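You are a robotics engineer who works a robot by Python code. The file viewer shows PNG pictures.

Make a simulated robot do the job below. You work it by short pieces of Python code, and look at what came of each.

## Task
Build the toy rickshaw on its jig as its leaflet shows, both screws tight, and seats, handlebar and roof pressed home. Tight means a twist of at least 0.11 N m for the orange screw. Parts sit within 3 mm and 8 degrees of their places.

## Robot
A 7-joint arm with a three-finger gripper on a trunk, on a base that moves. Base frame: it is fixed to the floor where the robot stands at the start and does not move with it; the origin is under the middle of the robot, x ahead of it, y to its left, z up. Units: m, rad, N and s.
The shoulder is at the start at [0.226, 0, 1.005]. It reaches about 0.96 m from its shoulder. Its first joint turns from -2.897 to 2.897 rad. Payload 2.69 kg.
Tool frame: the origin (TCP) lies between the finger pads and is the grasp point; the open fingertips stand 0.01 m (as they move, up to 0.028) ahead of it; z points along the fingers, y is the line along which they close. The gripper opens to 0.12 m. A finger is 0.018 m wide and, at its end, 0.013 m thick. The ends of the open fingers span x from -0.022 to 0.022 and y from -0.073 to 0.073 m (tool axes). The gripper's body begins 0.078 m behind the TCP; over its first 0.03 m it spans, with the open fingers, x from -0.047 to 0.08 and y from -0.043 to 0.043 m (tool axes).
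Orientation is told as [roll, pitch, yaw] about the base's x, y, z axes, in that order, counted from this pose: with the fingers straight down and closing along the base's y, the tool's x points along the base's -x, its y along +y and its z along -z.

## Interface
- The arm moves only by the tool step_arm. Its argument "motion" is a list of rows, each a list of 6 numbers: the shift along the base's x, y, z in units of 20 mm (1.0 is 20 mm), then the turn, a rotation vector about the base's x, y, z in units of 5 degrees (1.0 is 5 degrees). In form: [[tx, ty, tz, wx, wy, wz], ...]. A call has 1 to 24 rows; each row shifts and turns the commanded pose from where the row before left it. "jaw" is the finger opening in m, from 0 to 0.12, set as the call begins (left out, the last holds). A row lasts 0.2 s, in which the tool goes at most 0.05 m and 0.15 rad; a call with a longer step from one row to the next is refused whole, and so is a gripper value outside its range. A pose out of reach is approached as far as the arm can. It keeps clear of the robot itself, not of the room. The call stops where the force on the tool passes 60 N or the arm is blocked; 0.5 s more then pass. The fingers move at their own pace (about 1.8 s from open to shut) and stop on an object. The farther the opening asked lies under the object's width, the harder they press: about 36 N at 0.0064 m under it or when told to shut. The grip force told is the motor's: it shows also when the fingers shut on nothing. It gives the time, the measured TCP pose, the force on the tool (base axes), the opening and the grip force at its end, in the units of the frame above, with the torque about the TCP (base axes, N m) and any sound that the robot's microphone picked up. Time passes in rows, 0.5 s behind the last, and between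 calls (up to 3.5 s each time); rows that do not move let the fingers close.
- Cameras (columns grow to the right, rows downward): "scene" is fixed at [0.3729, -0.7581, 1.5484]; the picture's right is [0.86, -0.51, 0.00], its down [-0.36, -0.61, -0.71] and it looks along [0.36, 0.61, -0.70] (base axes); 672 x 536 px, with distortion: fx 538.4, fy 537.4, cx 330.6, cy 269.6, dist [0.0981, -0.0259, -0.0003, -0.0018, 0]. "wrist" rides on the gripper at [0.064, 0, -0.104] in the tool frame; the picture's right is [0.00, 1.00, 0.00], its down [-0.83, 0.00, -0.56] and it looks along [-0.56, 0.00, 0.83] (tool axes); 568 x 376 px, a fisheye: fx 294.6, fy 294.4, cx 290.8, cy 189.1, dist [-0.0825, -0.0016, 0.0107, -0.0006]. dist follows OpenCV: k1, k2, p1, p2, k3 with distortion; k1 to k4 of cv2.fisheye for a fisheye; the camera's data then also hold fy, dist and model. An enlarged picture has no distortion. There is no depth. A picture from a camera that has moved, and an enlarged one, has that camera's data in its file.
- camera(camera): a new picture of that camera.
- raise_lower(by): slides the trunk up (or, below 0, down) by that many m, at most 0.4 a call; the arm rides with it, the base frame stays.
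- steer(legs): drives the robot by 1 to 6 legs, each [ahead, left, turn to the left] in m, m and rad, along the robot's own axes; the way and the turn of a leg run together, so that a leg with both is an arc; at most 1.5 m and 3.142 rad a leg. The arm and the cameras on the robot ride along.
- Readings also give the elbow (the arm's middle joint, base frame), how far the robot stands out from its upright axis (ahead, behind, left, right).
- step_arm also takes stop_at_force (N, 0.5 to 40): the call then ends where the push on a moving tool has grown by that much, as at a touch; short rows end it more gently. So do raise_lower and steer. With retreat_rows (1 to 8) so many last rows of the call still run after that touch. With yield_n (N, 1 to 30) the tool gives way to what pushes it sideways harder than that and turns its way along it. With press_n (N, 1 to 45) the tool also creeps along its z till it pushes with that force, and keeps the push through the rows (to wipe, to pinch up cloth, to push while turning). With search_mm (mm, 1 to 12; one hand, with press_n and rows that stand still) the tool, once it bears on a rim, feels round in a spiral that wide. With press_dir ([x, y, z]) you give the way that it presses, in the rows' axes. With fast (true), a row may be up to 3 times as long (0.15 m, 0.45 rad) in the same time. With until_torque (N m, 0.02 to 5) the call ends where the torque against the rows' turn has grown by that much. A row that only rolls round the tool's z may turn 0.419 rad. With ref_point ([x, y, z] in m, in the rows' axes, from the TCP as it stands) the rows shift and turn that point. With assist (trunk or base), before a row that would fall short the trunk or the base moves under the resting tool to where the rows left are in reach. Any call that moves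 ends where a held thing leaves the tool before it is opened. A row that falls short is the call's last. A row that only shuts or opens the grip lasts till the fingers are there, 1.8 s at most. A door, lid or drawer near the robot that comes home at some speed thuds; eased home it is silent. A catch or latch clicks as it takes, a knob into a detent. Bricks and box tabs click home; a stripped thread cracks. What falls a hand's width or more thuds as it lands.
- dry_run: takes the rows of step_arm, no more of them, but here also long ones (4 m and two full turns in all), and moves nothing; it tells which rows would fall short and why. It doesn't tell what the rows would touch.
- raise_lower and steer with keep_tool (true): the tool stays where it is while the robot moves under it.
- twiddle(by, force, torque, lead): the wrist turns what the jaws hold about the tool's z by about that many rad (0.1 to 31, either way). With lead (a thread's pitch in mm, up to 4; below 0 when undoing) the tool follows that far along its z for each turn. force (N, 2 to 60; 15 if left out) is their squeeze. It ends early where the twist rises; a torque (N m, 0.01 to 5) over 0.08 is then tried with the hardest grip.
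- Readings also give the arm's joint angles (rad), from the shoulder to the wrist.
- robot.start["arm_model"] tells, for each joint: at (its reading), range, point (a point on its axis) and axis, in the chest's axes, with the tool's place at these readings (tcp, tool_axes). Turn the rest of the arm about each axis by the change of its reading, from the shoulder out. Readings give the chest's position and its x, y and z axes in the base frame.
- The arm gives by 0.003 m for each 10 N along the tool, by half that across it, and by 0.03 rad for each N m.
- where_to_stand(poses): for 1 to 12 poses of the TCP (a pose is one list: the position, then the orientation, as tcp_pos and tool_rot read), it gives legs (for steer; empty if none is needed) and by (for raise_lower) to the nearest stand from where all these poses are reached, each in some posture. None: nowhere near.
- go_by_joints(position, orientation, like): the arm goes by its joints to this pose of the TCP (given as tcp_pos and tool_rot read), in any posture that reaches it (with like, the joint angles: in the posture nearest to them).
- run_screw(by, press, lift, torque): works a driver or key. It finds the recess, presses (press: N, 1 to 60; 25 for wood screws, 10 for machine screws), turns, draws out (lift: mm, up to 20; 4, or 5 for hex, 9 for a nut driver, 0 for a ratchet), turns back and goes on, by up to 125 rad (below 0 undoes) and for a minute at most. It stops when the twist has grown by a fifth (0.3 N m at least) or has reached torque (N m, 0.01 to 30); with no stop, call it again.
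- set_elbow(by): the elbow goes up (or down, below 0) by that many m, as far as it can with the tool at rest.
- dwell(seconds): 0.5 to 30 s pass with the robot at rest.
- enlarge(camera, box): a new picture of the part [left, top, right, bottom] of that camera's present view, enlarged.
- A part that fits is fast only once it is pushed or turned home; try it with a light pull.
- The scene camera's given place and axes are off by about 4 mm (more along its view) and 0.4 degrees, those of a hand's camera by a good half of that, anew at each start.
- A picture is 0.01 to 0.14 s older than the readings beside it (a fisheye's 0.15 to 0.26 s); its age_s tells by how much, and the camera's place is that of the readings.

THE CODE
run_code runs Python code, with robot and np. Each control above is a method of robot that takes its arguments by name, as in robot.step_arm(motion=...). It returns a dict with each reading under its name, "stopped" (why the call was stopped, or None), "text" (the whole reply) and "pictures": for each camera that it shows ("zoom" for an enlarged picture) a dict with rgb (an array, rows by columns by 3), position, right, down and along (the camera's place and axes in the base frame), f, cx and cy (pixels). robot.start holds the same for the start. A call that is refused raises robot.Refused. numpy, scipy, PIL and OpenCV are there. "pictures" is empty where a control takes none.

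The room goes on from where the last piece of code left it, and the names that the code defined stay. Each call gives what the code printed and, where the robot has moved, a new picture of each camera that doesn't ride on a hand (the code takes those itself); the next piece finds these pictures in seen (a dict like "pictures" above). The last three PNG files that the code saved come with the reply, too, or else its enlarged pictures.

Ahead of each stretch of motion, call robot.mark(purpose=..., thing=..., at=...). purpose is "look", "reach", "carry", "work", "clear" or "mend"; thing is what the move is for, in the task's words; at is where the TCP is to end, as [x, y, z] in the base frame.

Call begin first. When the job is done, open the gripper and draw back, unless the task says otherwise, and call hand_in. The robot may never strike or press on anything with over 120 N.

Request:
begin()

```text
The code runs in /workdir/runs/start0.
t: 0.0
tcp_pos: [0.5685, -0.0815, 1.0501]
tool_rot: [0.0, 0.001, -0.001]
force: [0.0, 0.5, 0.4]
moment: [0.01, -0.04, -0.02]
finger_gap: 0.1197
grip_force: 0.0
joint angles: [-0.859, 1.894, 0.972, 1.998, 0.993, 1.934, 1.792]
elbow: [0.467, 0.2388, 1.1389]
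trunk travel left (down, up): [-0.582, 0.031]
robot x, y, heading: [0.0014, 0.0011, 0.001]
stands out: [0.615, 0.306, 0.306, 0.306]
chest position: [0.1257, -0.0, 1.0054]
chest axes: [[1.0, 0.0, 0.0], [0.0, 1.0, 0.0], [0.0, 0.0, 1.0]]
at 0 s; pictures: scene
```

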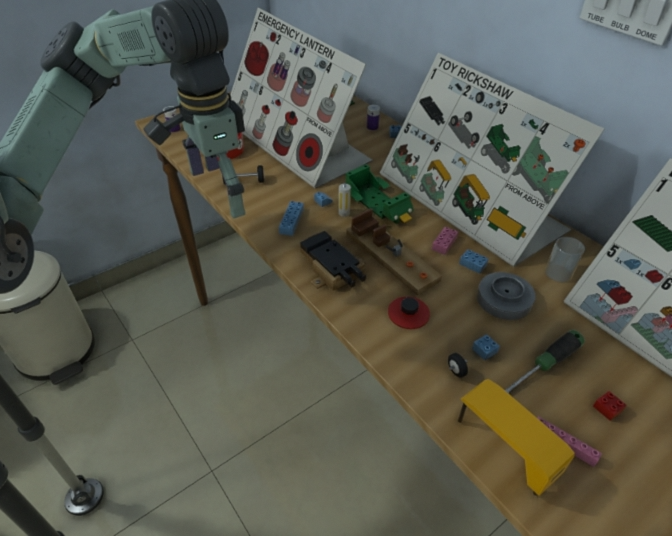

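```python
from PIL import Image
import cv2, json
print(robot.start.keys())
for k,v in robot.start.items():
    if k!='pictures': print(k, v)
print({k:(v if k!='rgb' else v.shape) for k,v in robot.start['pictures']['scene'].items()})
def save(p,name):
    Image.fromarray(p['rgb'] if isinstance(p,dict) else p).save(name)
r=robot.enlarge(camera='scene',box=[375,45,610,270]); z1=r['pictures']['zoom']; save(z1,'a.png'); print(r['text'], z1['rgb'].shape)
r=robot.enlarge(camera='scene',box=[280,155,460,305]); z2=r['pictures']['zoom']; save(z2,'b.png')
r=robot.camera(camera='wrist'); w0=r['pictures']['wrist']; save(w0,'c.png')
print({k:(v if k!='rgb' else v.shape) for k,v in w0.items()})
```

```text
dict_keys(['stopped', 'text', 't', 'tcp_pos', 'tool_rot', 'force', 'moment', 'finger_gap', 'grip_force', 'joint angles', 'elbow', 'trunk travel left (down, up)', 'robot x, y, heading', 'stands out', 'chest position', 'chest axes', 'pictures', 'arm_model'])
stopped None
text t: 0.0
tcp_pos: [0.5685, -0.0815, 1.0501]
tool_rot: [0.0, 0.001, -0.001]
force: [0.0, 0.5, 0.4]
moment: [0.01, -0.04, -0.02]
finger_gap: 0.1197
grip_force: 0.0
joint angles: [-0.859, 1.894, 0.972, 1.998, 0.993, 1.934, 1.792]
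elbow: [0.467, 0.2388, 1.1389]
trunk travel left (down, up): [-0.582, 0.031]
robot x, y, heading: [0.0014, 0.0011, 0.001]
stands out: [0.615, 0.306, 0.306, 0.306]
chest position: [0.1257, -0.0, 1.0054]
chest axes: [[1.0, 0.0, 0.0], [0.0, 1.0, 0.0], [0.0, 0.0, 1.0]]
t 0.0
tcp_pos [0.5685, -0.0815, 1.0501]
tool_rot [0.0, 0.001, -0.001]
force [0.0, 0.5, 0.4]
moment [0.01, -0.04, -0.02]
finger_gap 0.1197
grip_force 0.0
joint angles [-0.859, 1.894, 0.972, 1.998, 0.993, 1.934, 1.792]
elbow [0.467, 0.2388, 1.1389]
trunk travel left (down, up) [-0.582, 0.031]
robot x, y, heading [0.0014, 0.0011, 0.001]
stands out [0.615, 0.306, 0.306, 0.306]
chest position [0.1257, -0.0, 1.0054]
chest axes [[1.0, 0.0, 0.0], [0.0, 1.0, 0.0], [0.0, 0.0, 1.0]]
arm_model {'at': [-0.858, 1.89298, 0.97128, 1.99893, 0.99344, 1.93365, 1.79193], 'range': [[-2.86234, 2.86234], [-1.15192, 2.16421], [-2.56563, 2.56563], [0.03491, 2.56563], [-2.86234, 2.86234], [-2.00713, 2.00713], [-3.00197, 3.00197]], 'point': [[0.1, 0.0, 0.1], [0.1, 0.0, 0.0], [0.167, 0.0775, 0.0342], [0.3412, 0.2345, 0.1329], [0.3921, 0.1426, 0.1918], [0.4422, -0.0807, 0.2788], [0.4422, -0.0807, 0.2088]], 'axis': [[0.0, 0.0, -1.0], [0.7566, -0.6539, 0.0], [0.6203, 0.7177, 0.3166], [0.5978, -0.1712, -0.7832], [0.2044, -0.9121, 0.3554], [0.9758, 0.2187, 0.0001], [0.0001, -0.0004, -1.0]], 'slides': [False, False, False, False, False, False, False], 'tcp': [0.4422, -0.0808, 0.0434], 'tool_axes': [[-1.0, 0.0005, -0.0001], [0.0005, 1.0, -0.0004], [0.0001, -0.0004, -1.0]]}
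{'position': array([ 0.3729, -0.7581,  1.5484]), 'right': array([ 0.8624, -0.5062,  0.    ]), 'down': array([-0.3564, -0.6072, -0.7101]), 'along': array([ 0.3595,  0.6124, -0.7041]), 'f': 538.4, 'cx': 330.6, 'cy': 269.6, 'fy': 537.4, 'dist': array([ 0.0981, -0.0259, -0.0003, -0.0018,  0.    ]), 'model': 'radial', 'age_s': 0.033, 'rgb': (536, 672, 3)}
2.42 times; it has an f, cx and cy of its own (538, 672, 3)
{'position': array([ 0.5051, -0.0814,  1.1528]), 'right': array([-4.4e-03,  1.0e+00, -9.0e-04]), 'down': array([0.8302, 0.0042, 0.5573]), 'along': array([ 0.5573,  0.0017, -0.8303]), 'f': 294.6, 'cx': 290.8, 'cy': 189.1, 'fy': 294.4, 'dist': array([-0.0825, -0.0016,  0.0107, -0.0006]), 'model': 'fisheye', 'age_s': 0.186, 'rgb': (376, 568, 3)}
at 0 s; pictures: a.png, b.png, c.png
```

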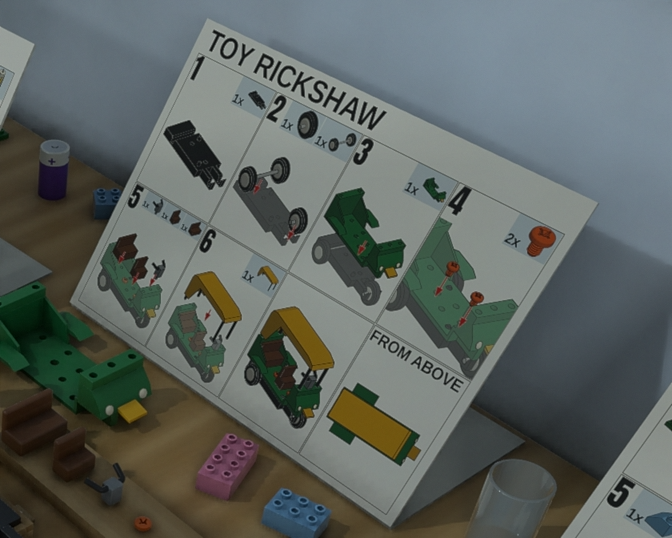

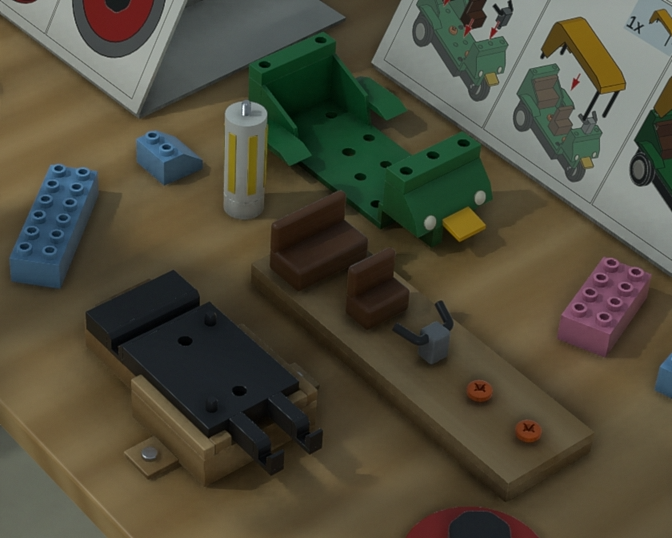

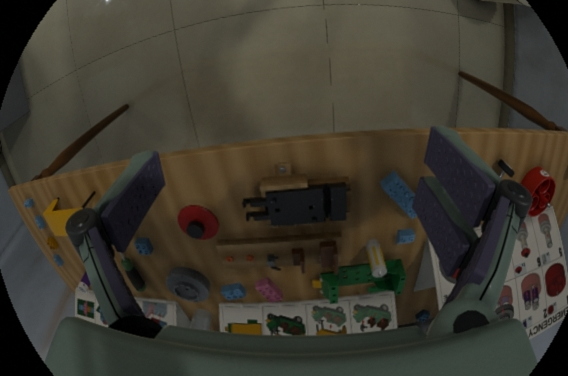

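```python
def zoom(cam,box,name=None,up=1):
    r=robot.enlarge(camera=cam,box=list(map(float,box))); z=r['pictures']['zoom']
    if name:
        im=Image.fromarray(z['rgb'])
        if up!=1: im=im.resize((int(im.width*up),int(im.height*up)),Image.LANCZOS)
        im.save(name)
    return z
a=zoom('scene',[405,60,517,160],'a.png',1.6)
b=zoom('scene',[470,100,590,210],'b.png',1.6)
c=zoom('scene',[380,115,500,230],'c.png',1.6)
print({k:(v if k!='rgb' else v.shape) for k,v in a.items()})
```

```text
{'position': array([ 0.3729, -0.7581,  1.5484]), 'right': array([ 0.8624, -0.5062,  0.    ]), 'down': array([-0.3564, -0.6072, -0.7101]), 'along': array([ 0.3595,  0.6124, -0.7041]), 'f': 2937.8, 'cx': -366.6, 'cy': 1128.4, 'age_s': 0.033, 'rgb': (538, 672, 3)}
at 0 s; pictures: a.png, b.png, c.png
```

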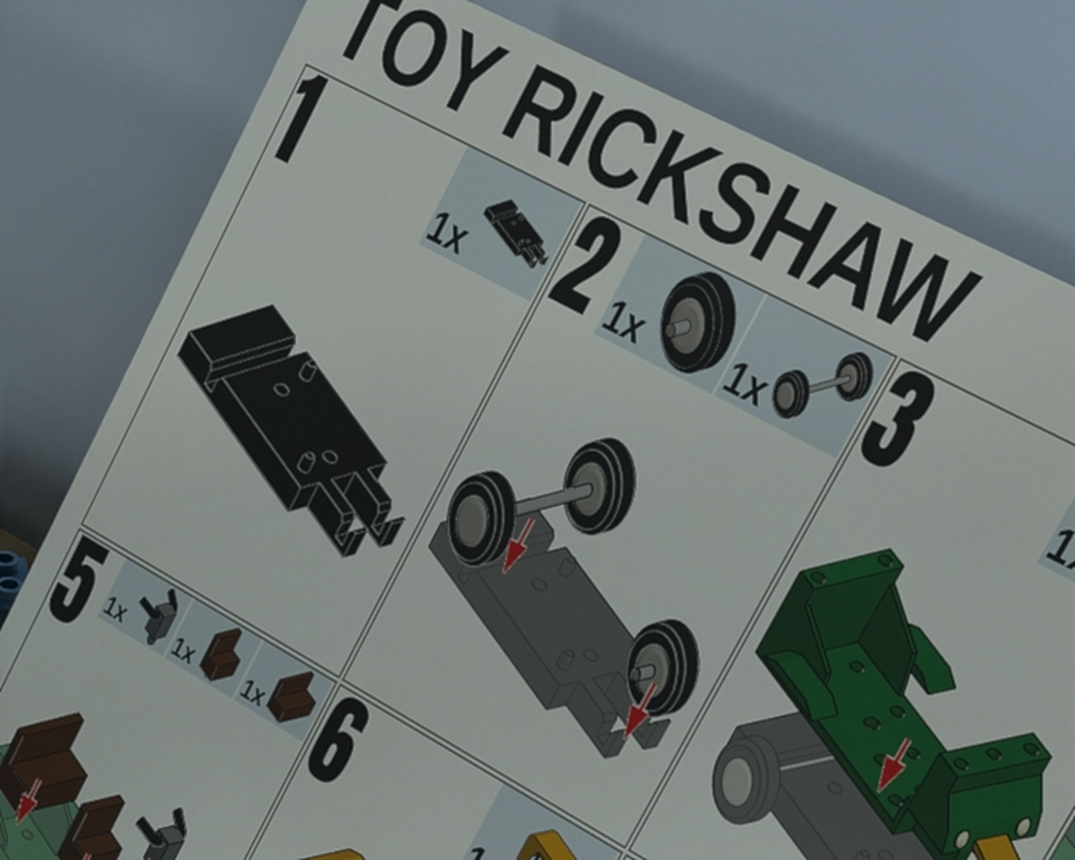

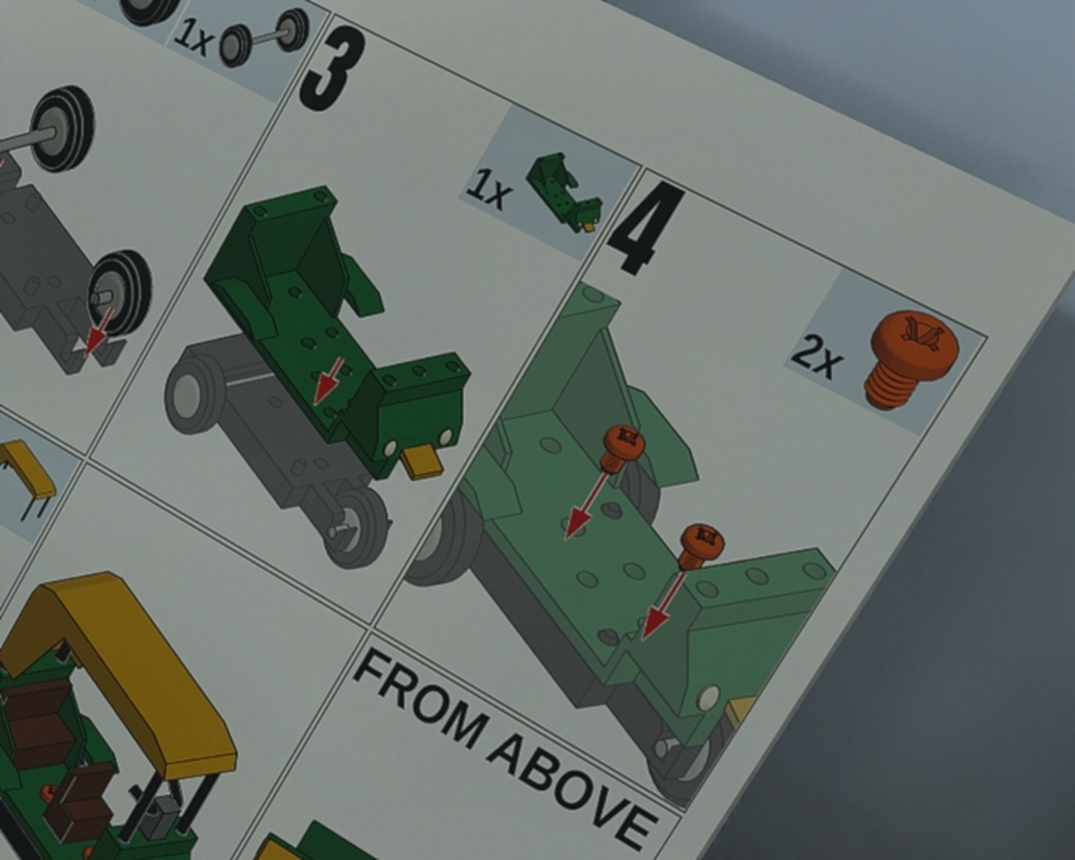

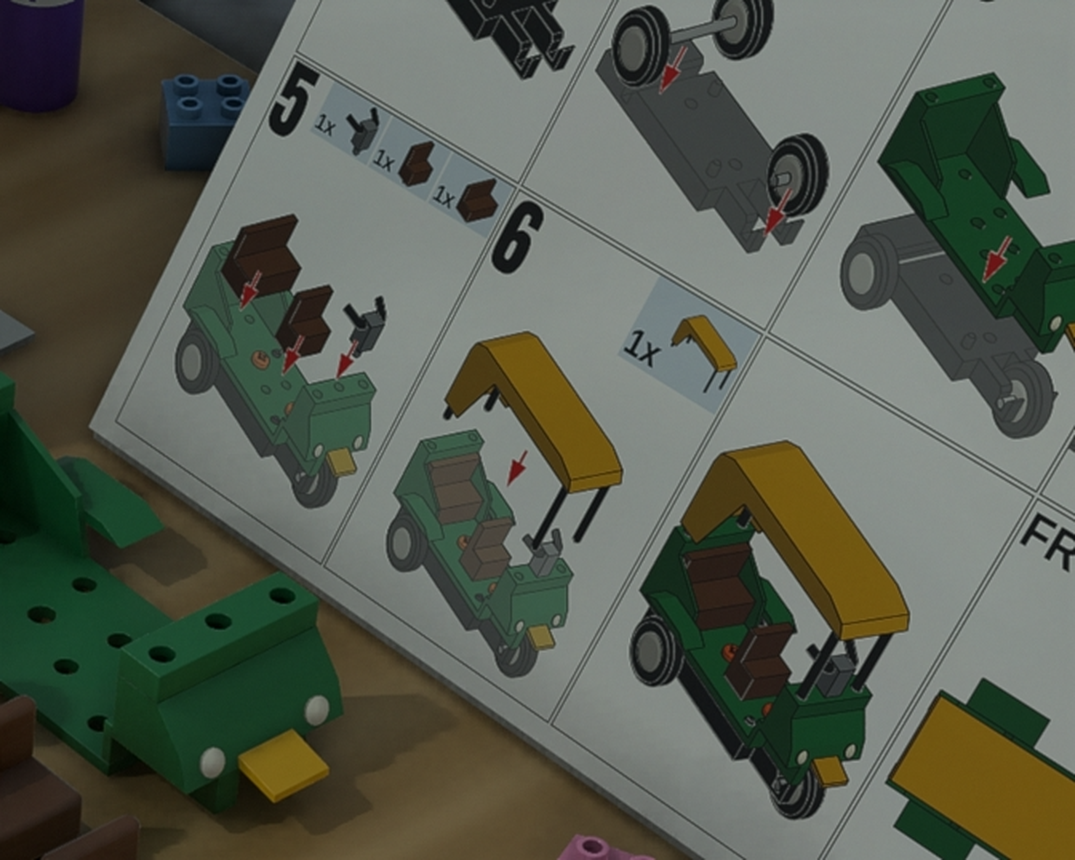

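```python
s_ch=zoom('scene',[285,215,385,295],'a.png',1.6)
s_body=zoom('scene',[330,155,430,235],'b.png',1.6)
s_tray=zoom('scene',[340,205,450,297],'c.png',1.6)
```

```text
at 0 s; pictures: a.png, b.png, c.png
```

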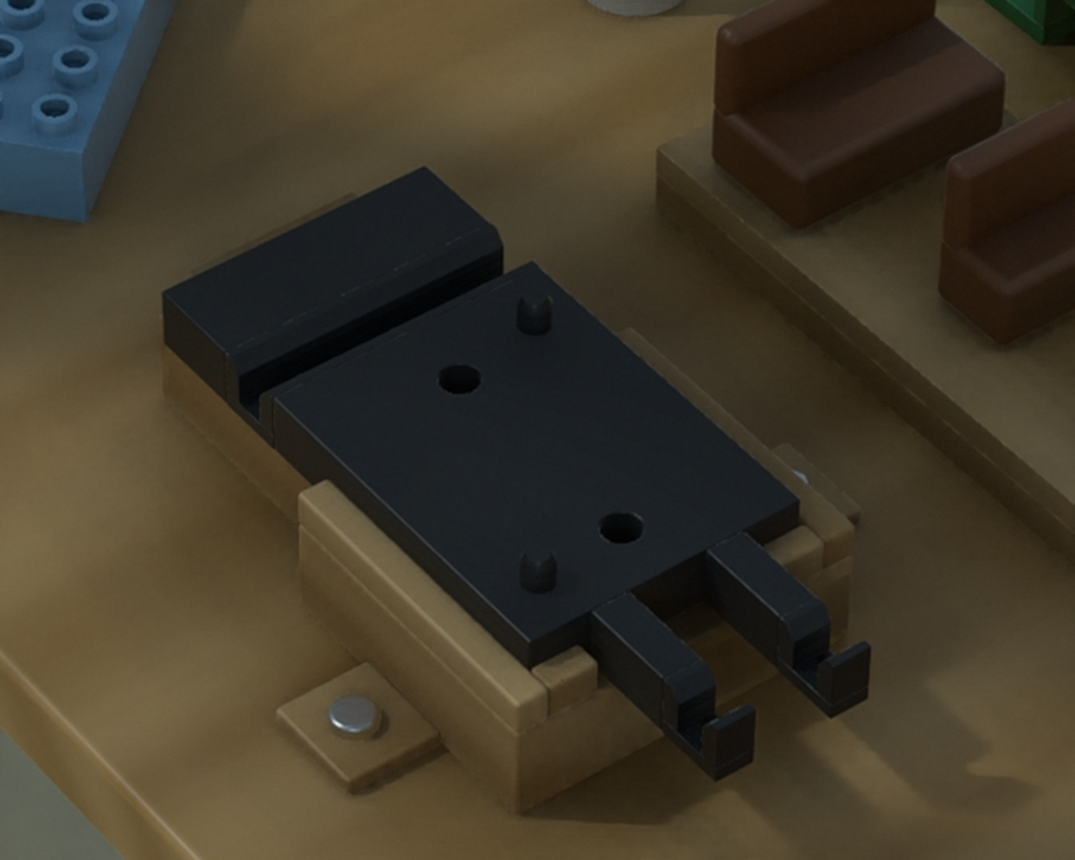

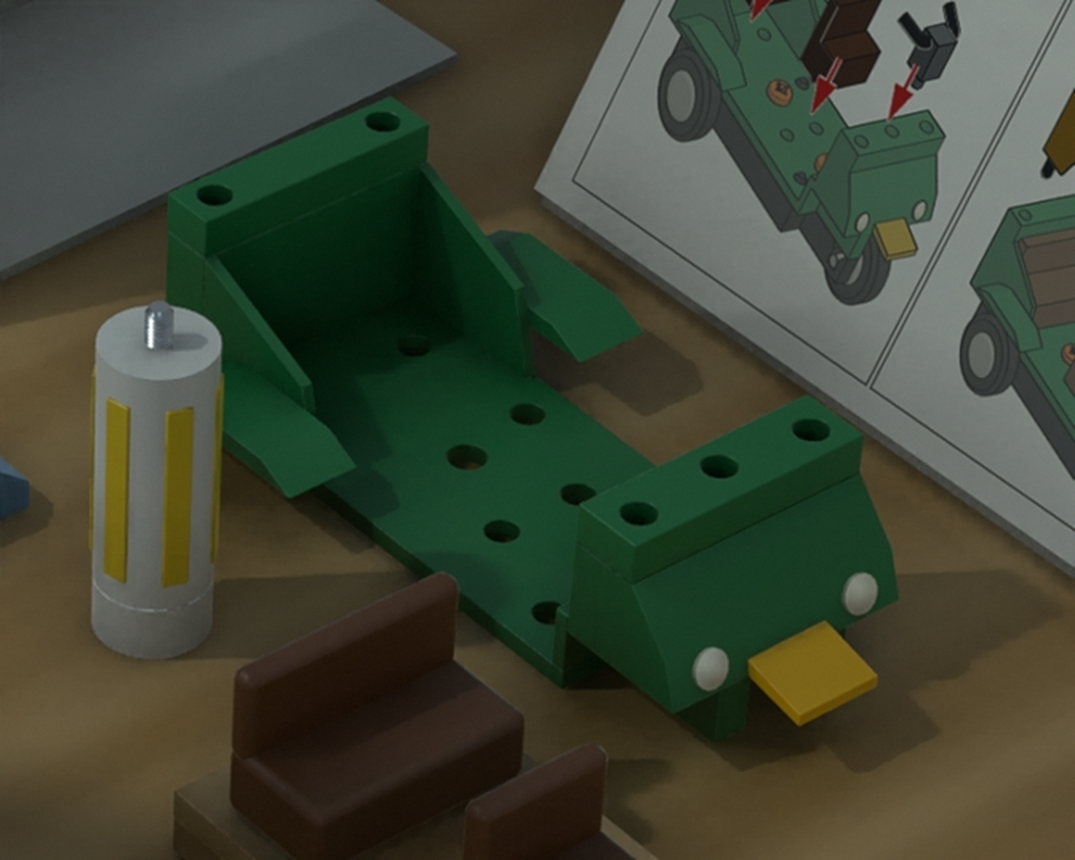

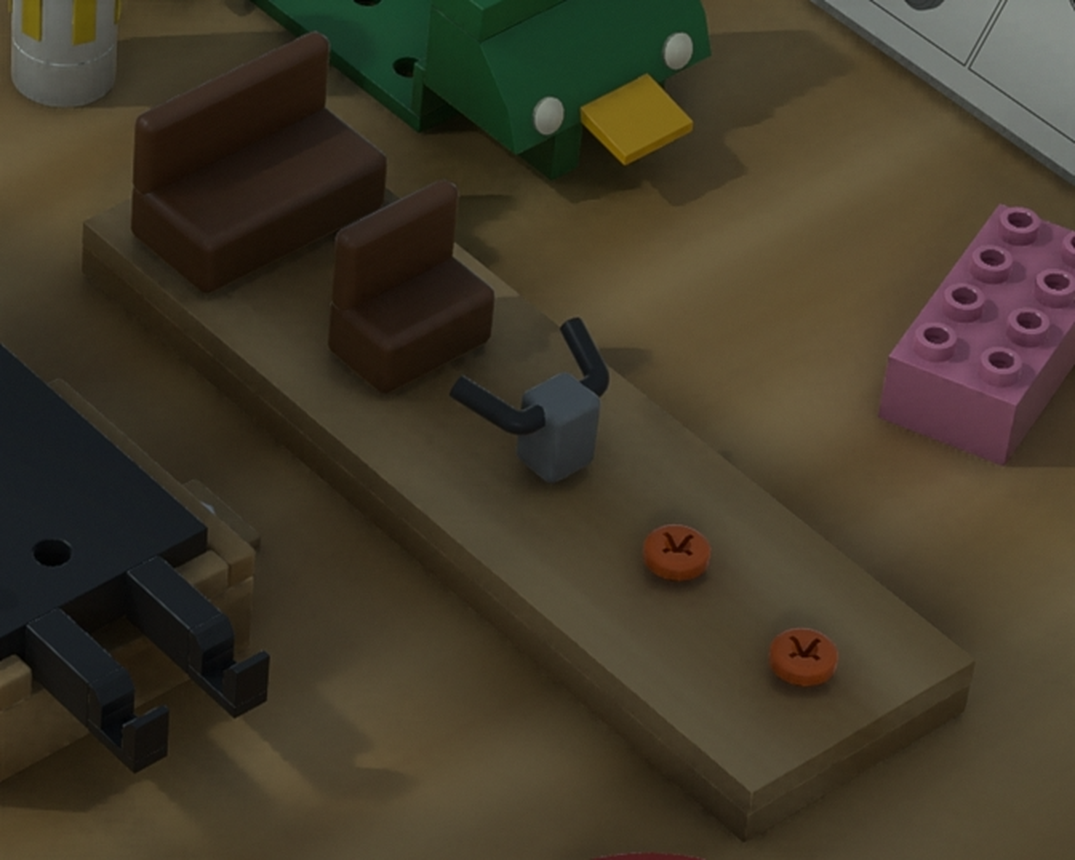

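```python
s_roof=zoom('scene',[440,365,600,505],'a.png',1.6)
s_drv=zoom('scene',[435,310,600,420],'b.png',1.6)
s_ax=zoom('scene',[185,125,305,225],'c.png',1.6)
```

```text
at 0 s; pictures: a.png, b.png, c.png
```

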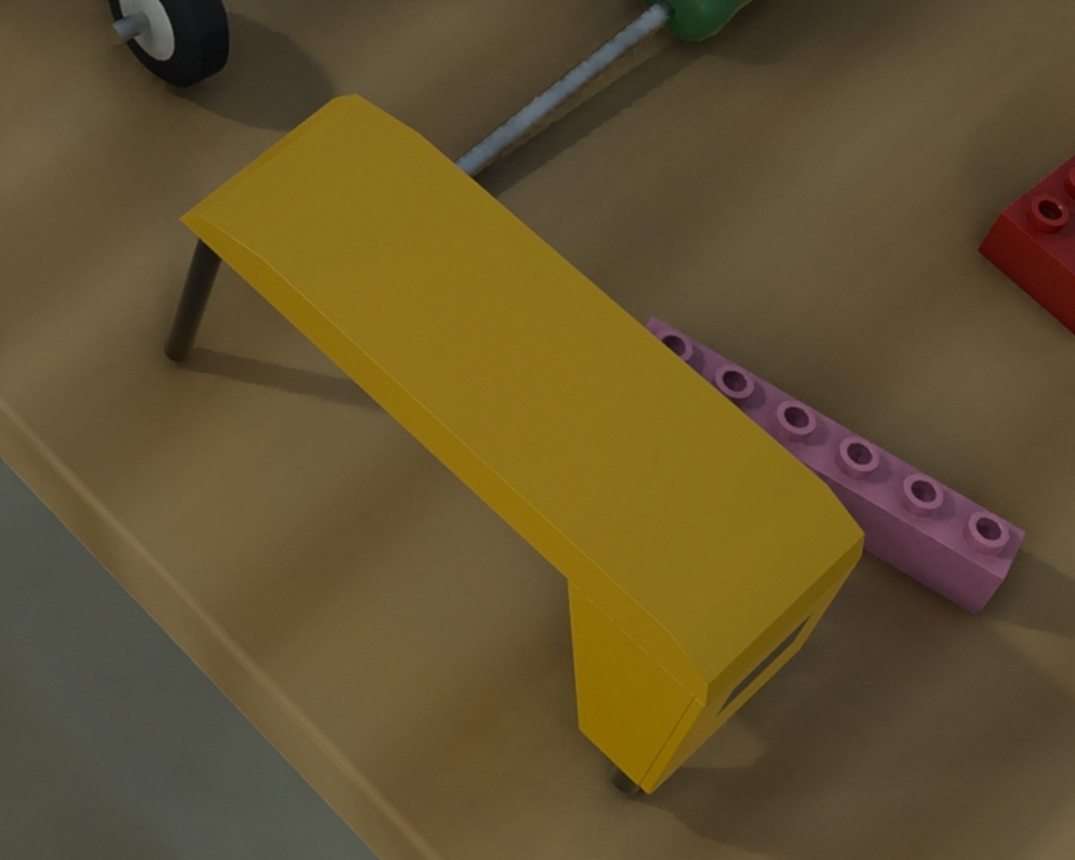

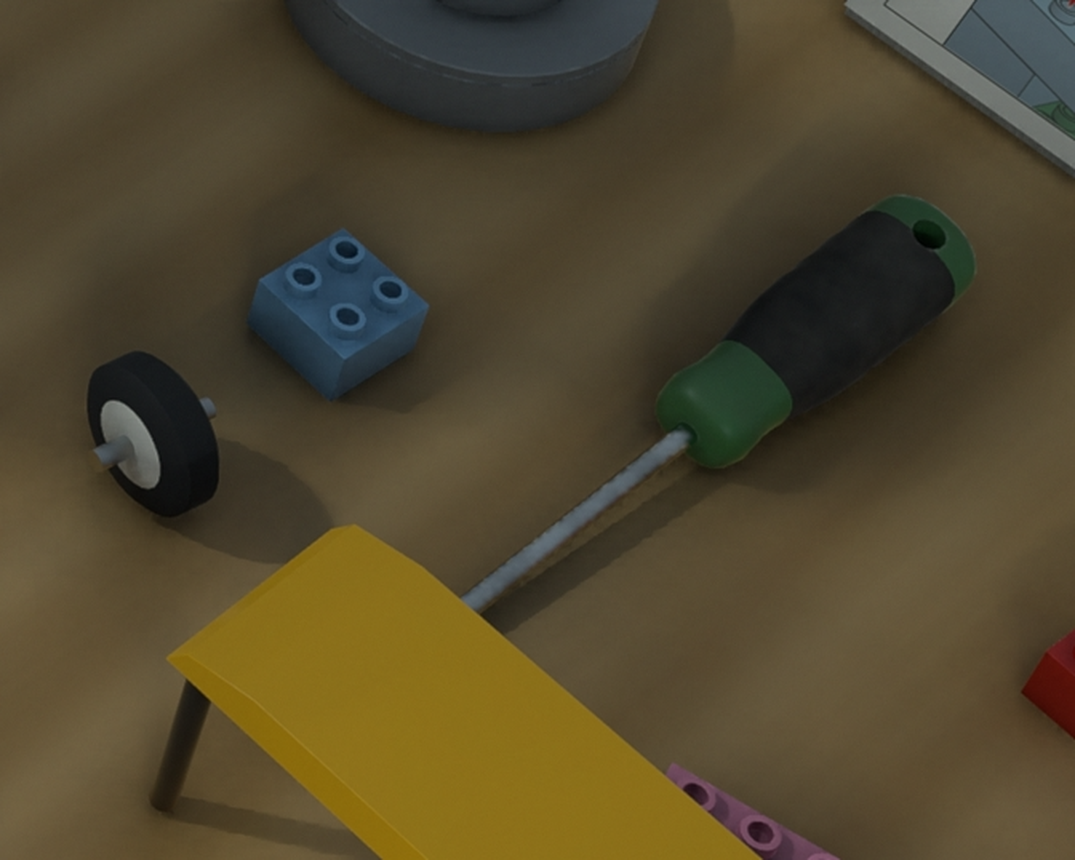

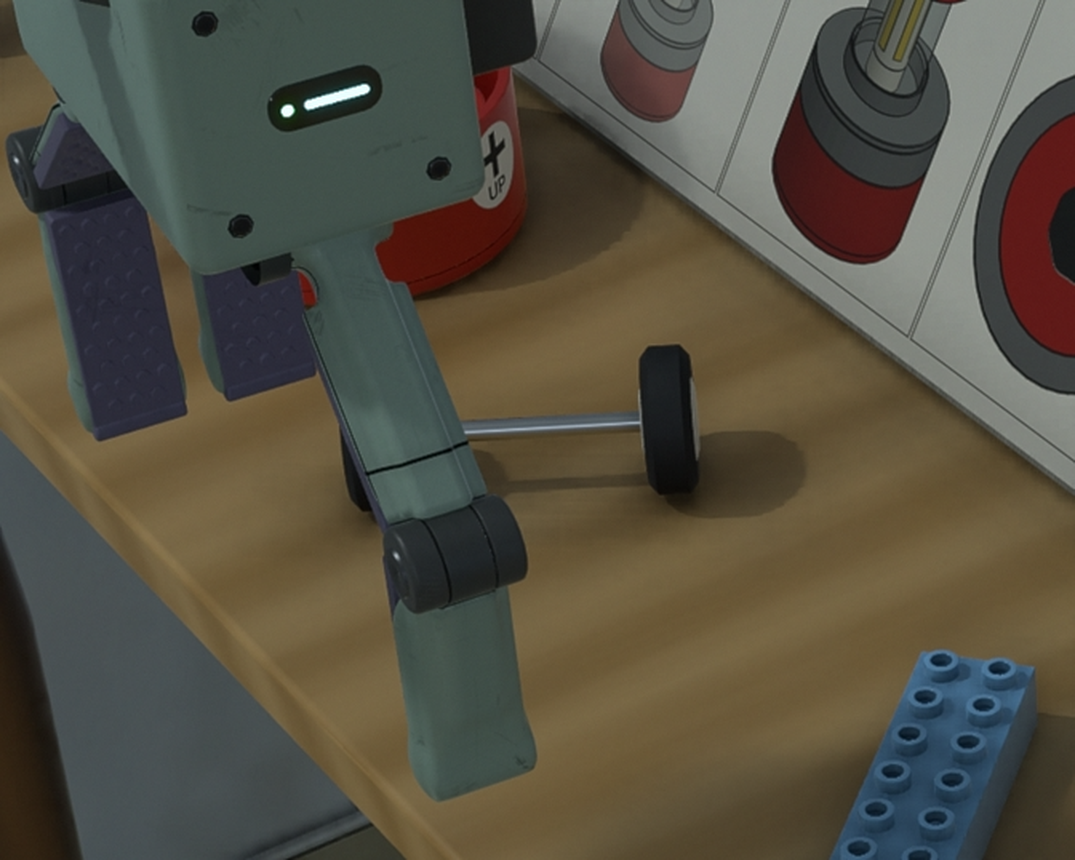

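```python
w_ch=zoom('wrist',[235,155,360,240],'a.png',1.8)
w_body=zoom('wrist',[290,230,420,316],'b.png',1.8)
w_tray=zoom('wrist',[210,215,350,300],'c.png',1.8)
for a in (w_ch,w_body): print({k:(v if k!='rgb' else v.shape) for k,v in a.items()})
```

```text
{'position': array([ 0.5051, -0.0814,  1.1528]), 'right': array([-4.4e-03,  1.0e+00, -9.0e-04]), 'down': array([0.8302, 0.0042, 0.5573]), 'along': array([ 0.5573,  0.0017, -0.8303]), 'f': 1295.4, 'cx': 252.2, 'cy': 244.8, 'age_s': 0.186, 'rgb': (568, 568, 3)}
{'position': array([ 0.5051, -0.0814,  1.1528]), 'right': array([-4.4e-03,  1.0e+00, -9.0e-04]), 'down': array([0.8302, 0.0042, 0.5573]), 'along': array([ 0.5573,  0.0017, -0.8303]), 'f': 1072.9, 'cx': 2.9, 'cy': -69.0, 'age_s': 0.186, 'rgb': (568, 568, 3)}
at 0 s; pictures: a.png, b.png, c.png
```

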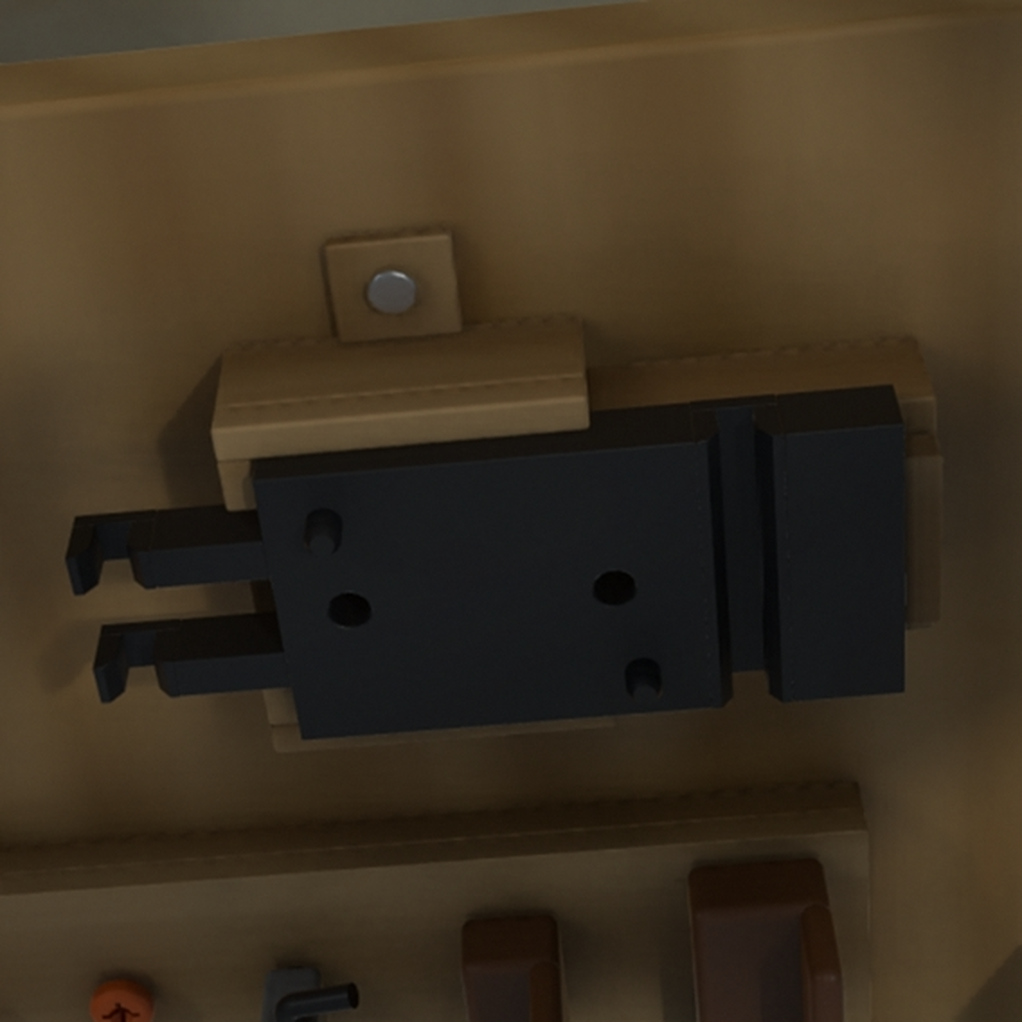

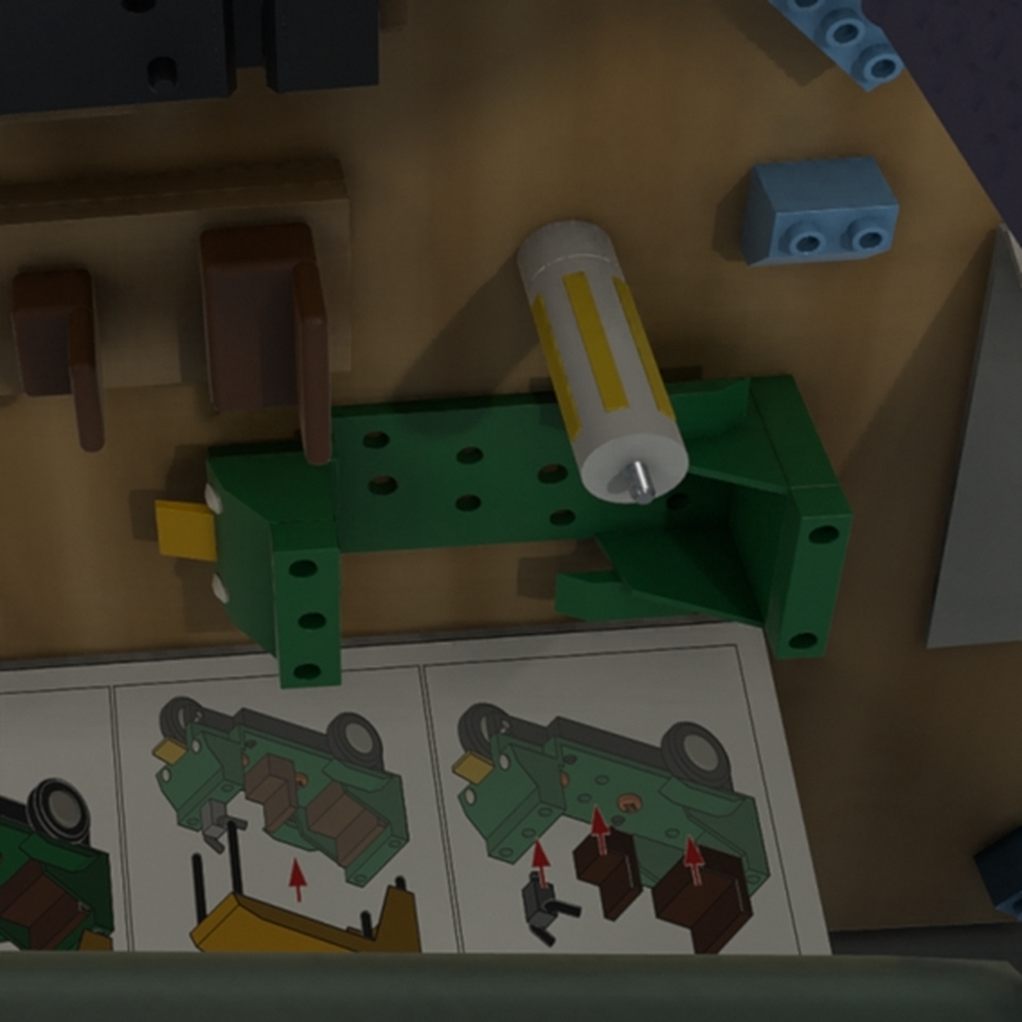

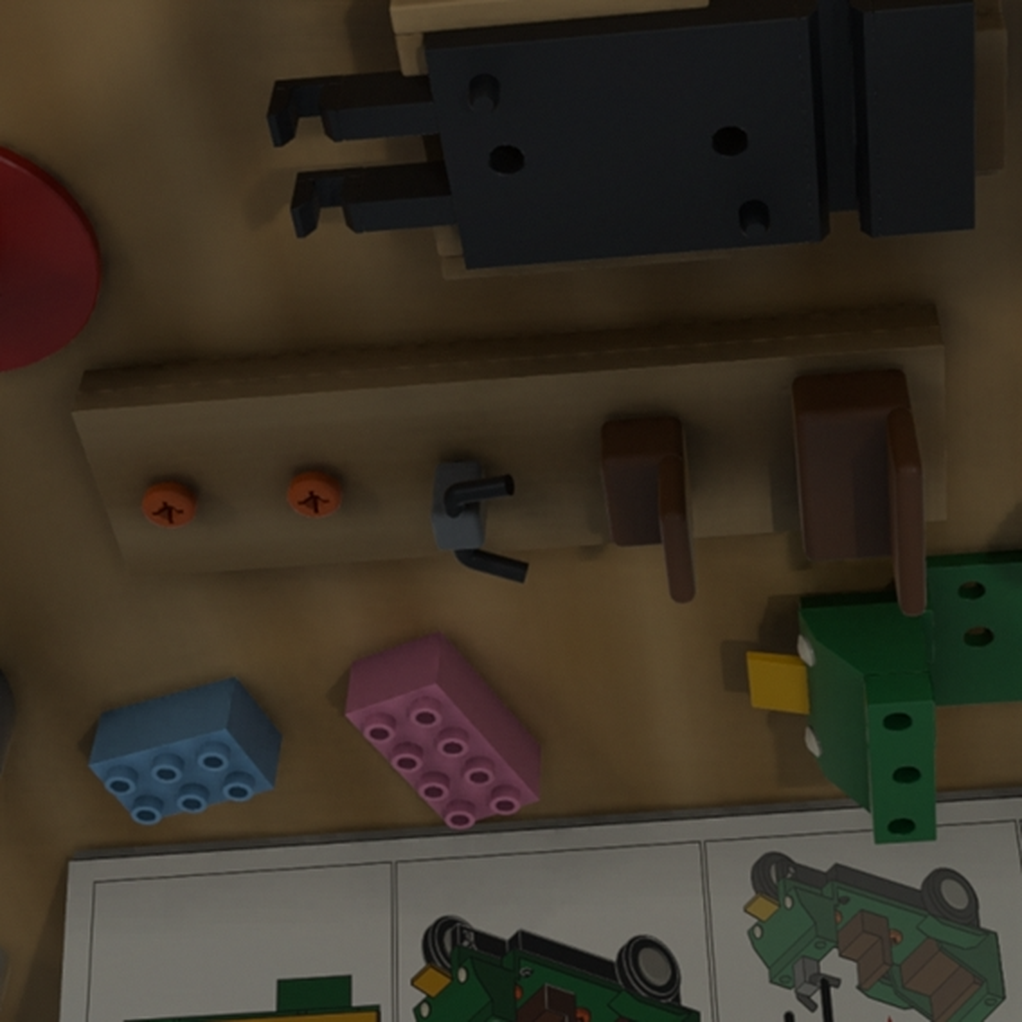

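```python
np.set_printoptions(precision=4,suppress=True,linewidth=160)
from scipy.spatial.transform import Rotation as Rot
def ray(p,uv,up=1.0):
    u=(uv[0]+0.5)/up-0.5; v=(uv[1]+0.5)/up-0.5
    x=(u-p['cx'])/p['f']; y=(v-p['cy'])/p.get('fy',p['f'])
    if p.get('model')=='fisheye':
        q=cv2.fisheye.undistortPoints(np.array([[[x,y]]],float),np.eye(3),np.array(p['dist'],float)); x,y=q[0,0]
    elif p.get('model')=='radial':
        q=cv2.undistortPoints(np.array([[[x,y]]],float),np.eye(3),np.array(p['dist'],float)); x,y=q[0,0]
    d=x*np.array(p['right'])+y*np.array(p['down'])+np.array(p['along'])
    return np.array(p['position'],float), d/np.linalg.norm(d)
def tri(*rays):
    A=np.zeros((3,3));b=np.zeros(3)
    for o,d in rays:
        M=np.eye(3)-np.outer(d,d);A+=M;b+=M@o
    X=np.linalg.solve(A,b)
    e=[np.linalg.norm(np.cross(X-o,d)) for o,d in rays]
    return X,np.array(e)*1000
def onz(r,z):
    o,d=r; return o+d*(z-o[2])/d[2]
def proj(p,X,up=1.0):
    X=np.atleast_2d(X)-p['position']
    x=X@p['right']/(X@p['along']); y=X@p['down']/(X@p['along'])
    if p.get('model')=='fisheye':
        q=cv2.fisheye.distortPoints(np.stack([x,y],1)[None].astype(float),np.eye(3),np.array(p['dist'],float))[0]; x,y=q[:,0],q[:,1]
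    elif p.get('model')=='radial':
        k1,k2,p1,p2,k3=p['dist']; r2=x*x+y*y; k=1+k1*r2+k2*r2**2+k3*r2**3
        x,y=x*k+2*p1*x*y+p2*(r2+2*x*x), y*k+p1*(r2+2*y*y)+2*p2*x*y
    u=x*p['f']+p['cx']; v=y*p.get('fy',p['f'])+p['cy']
    return np.stack([(u+.5)*up-.5,(v+.5)*up-.5],1)
pairs={
 'ch_holeR':((s_ch,(459,379)),(w_ch,(614,587))),
 'ch_holeF':((s_ch,(620.5,527.5)),(w_ch,(349.5,609))),
 'ch_c_rear_near':((s_ch,(163,293)),(w_ch,(902,425))),
 'ch_c_rear_far':((s_ch,(425,166)),(w_ch,(904,691))),
 'ch_c_front_near':((s_ch,(530,642)),(w_ch,(254,478))),
 'ch_c_front_far':((s_ch,(799,499)),(w_ch,(302,739))),
 'bolt':((s_ch,(353,713)),(w_ch,(392,293))),
 'b_F1':((s_body,(638,513)),(w_body,(302,568))),
 'b_F2':((s_body,(719,466)),(w_body,(311.5,620))),
 'b_F3':((s_body,(811,430)),(w_body,(307,671))),
 'b_R1':((s_body,(214,195)),(w_body,(824,534))),
 'b_R2':((s_body,(382,121)),(w_body,(803.5,640))),
 'b_scR':((s_body,(466,457)),(w_body,(552,473))),
 'b_s1':((s_body,(501,531)),(w_body,(469.5,455))),
 'b_s2':((s_body,(577,494)),(w_body,(468,502))),
 'b_pR':((s_body,(527,414)),(w_body,(562,517))),
 'b_bench2':((s_body,(414,345)),(w_body,(679,500))),
 'screw1':((s_tray,(677,545)),(w_tray,(315,500))),
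 'screw2':((s_tray,(804,649)),(w_tray,(170,511))),
 'tray_c1':((s_tray,(752,793)),(w_tray,(74,411))),
 'tray_c1b':((s_tray,(746,838)),(w_tray,(85,372))),
 'tray_c2':((s_tray,(83,223)),(w_tray,(943,345))),
}
P={}
for k,((a,ua),(b,ub)) in pairs.items():
    P[k],e=tri(ray(a,ua,1.6),ray(b,ub,1.8)); print(k,P[k],e)
```

```text
ch_holeR [ 0.7815 -0.0494  0.7929] [0.6713 0.6713]
ch_holeF [ 0.7865 -0.1008  0.7936] [0.6656 0.6656]
ch_c_rear_near [0.7446 0.0027 0.7915] [0.7939 0.7939]
ch_c_rear_far [0.8084 0.0103 0.7912] [0.4254 0.4254]
ch_c_front_near [ 0.7562 -0.1181  0.7933] [1.0744 1.0744]
ch_c_front_far [ 0.8197 -0.1112  0.7937] [0.4711 0.4711]
bolt [ 0.7327 -0.0927  0.7643] [0.9753 0.9753]
b_F1 [0.9725 0.0042 0.8068] [0.6174 0.6174]
b_F2 [0.9966 0.0091 0.8066] [0.7097 0.7097]
b_F3 [1.021  0.0099 0.8065] [0.9736 0.9736]
b_R1 [0.9595 0.1499 0.8042] [1.0469 1.0469]
b_R2 [1.0074 0.155  0.8046] [1.2442 1.2442]
b_scR [0.9892 0.0888 0.7598] [0.7242 0.7242]
b_s1 [0.9806 0.0621 0.7601] [0.638 0.638]
b_s2 [1.0025 0.0646 0.7602] [0.704 0.704]
b_pR [1.0099 0.0952 0.7598] [0.8519 0.8519]
b_bench2 [1.003  0.131  0.7587] [0.7422 0.7422]
screw1 [ 0.9143 -0.1563  0.7805] [0.1669 0.1669]
screw2 [ 0.9185 -0.1964  0.7808] [0.1895 0.1895]
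tray_c1 [ 0.8879 -0.2199  0.7737] [0.0605 0.0605]
tray_c1b [ 0.888  -0.22    0.7592] [0.305 0.305]
tray_c2 [0.8648 0.0116 0.7711] [0.2018 0.2018]
at 0 s; pictures: none, as the robot has not moved
```

```python
S0=robot.start['pictures']['scene']
print('tripod foot',onz(ray(S0,(84,497)),0.0),'table leg',onz(ray(S0,(203,303)),0),'bin',onz(ray(S0,(68,376)),0))
for uv in [(137,124),(300,297),(400,404),(520,533)]: print('edge',onz(ray(S0,uv),0.757))
print('axle wheel far',onz(ray(s_ax,(668,420),1.6),0.757+0.021))
print('front wheel',onz(ray(s_drv,(153,433),1.6),0.757+0.021))
print('driver end',onz(ray(s_drv,(950,220),1.6),0.757+0.015),onz(ray(s_drv,(685,435),1.6),0.757+0.015),onz(ray(s_drv,(470,604),1.6),0.757+0.015))
print('roof feet',onz(ray(s_roof,(175,355),1.6),0.757),onz(ray(s_roof,(625,788),1.6),0.757))
w_ax=zoom('wrist',[455,140,555,240],'a.png',1.6)
w_roof=zoom('wrist',[20,160,170,300],'b.png',1.6)
w_f=zoom('wrist',[390,110,560,330],'c.png',1.6)
```

```text
tripod foot [0.1113 0.1566 0.    ] table leg [0.6514 0.6787 0.    ] bin [0.1538 0.5959 0.    ]
edge [0.6037 0.7037 0.757 ]
edge [ 0.6855 -0.1058  0.757 ]
edge [ 0.7158 -0.4015  0.757 ]
edge [ 0.7412 -0.6443  0.757 ]
axle wheel far [0.7869 0.2877 0.778 ]
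front wheel [ 0.8365 -0.3989  0.778 ]
driver end [ 1.0741 -0.4518  0.772 ] [ 0.9589 -0.4665  0.772 ] [ 0.875  -0.4762  0.772 ]
roof feet [ 0.78   -0.4749  0.757 ] [ 0.7979 -0.6172  0.757 ]
at 0 s; pictures: a.png, b.png, c.png
```

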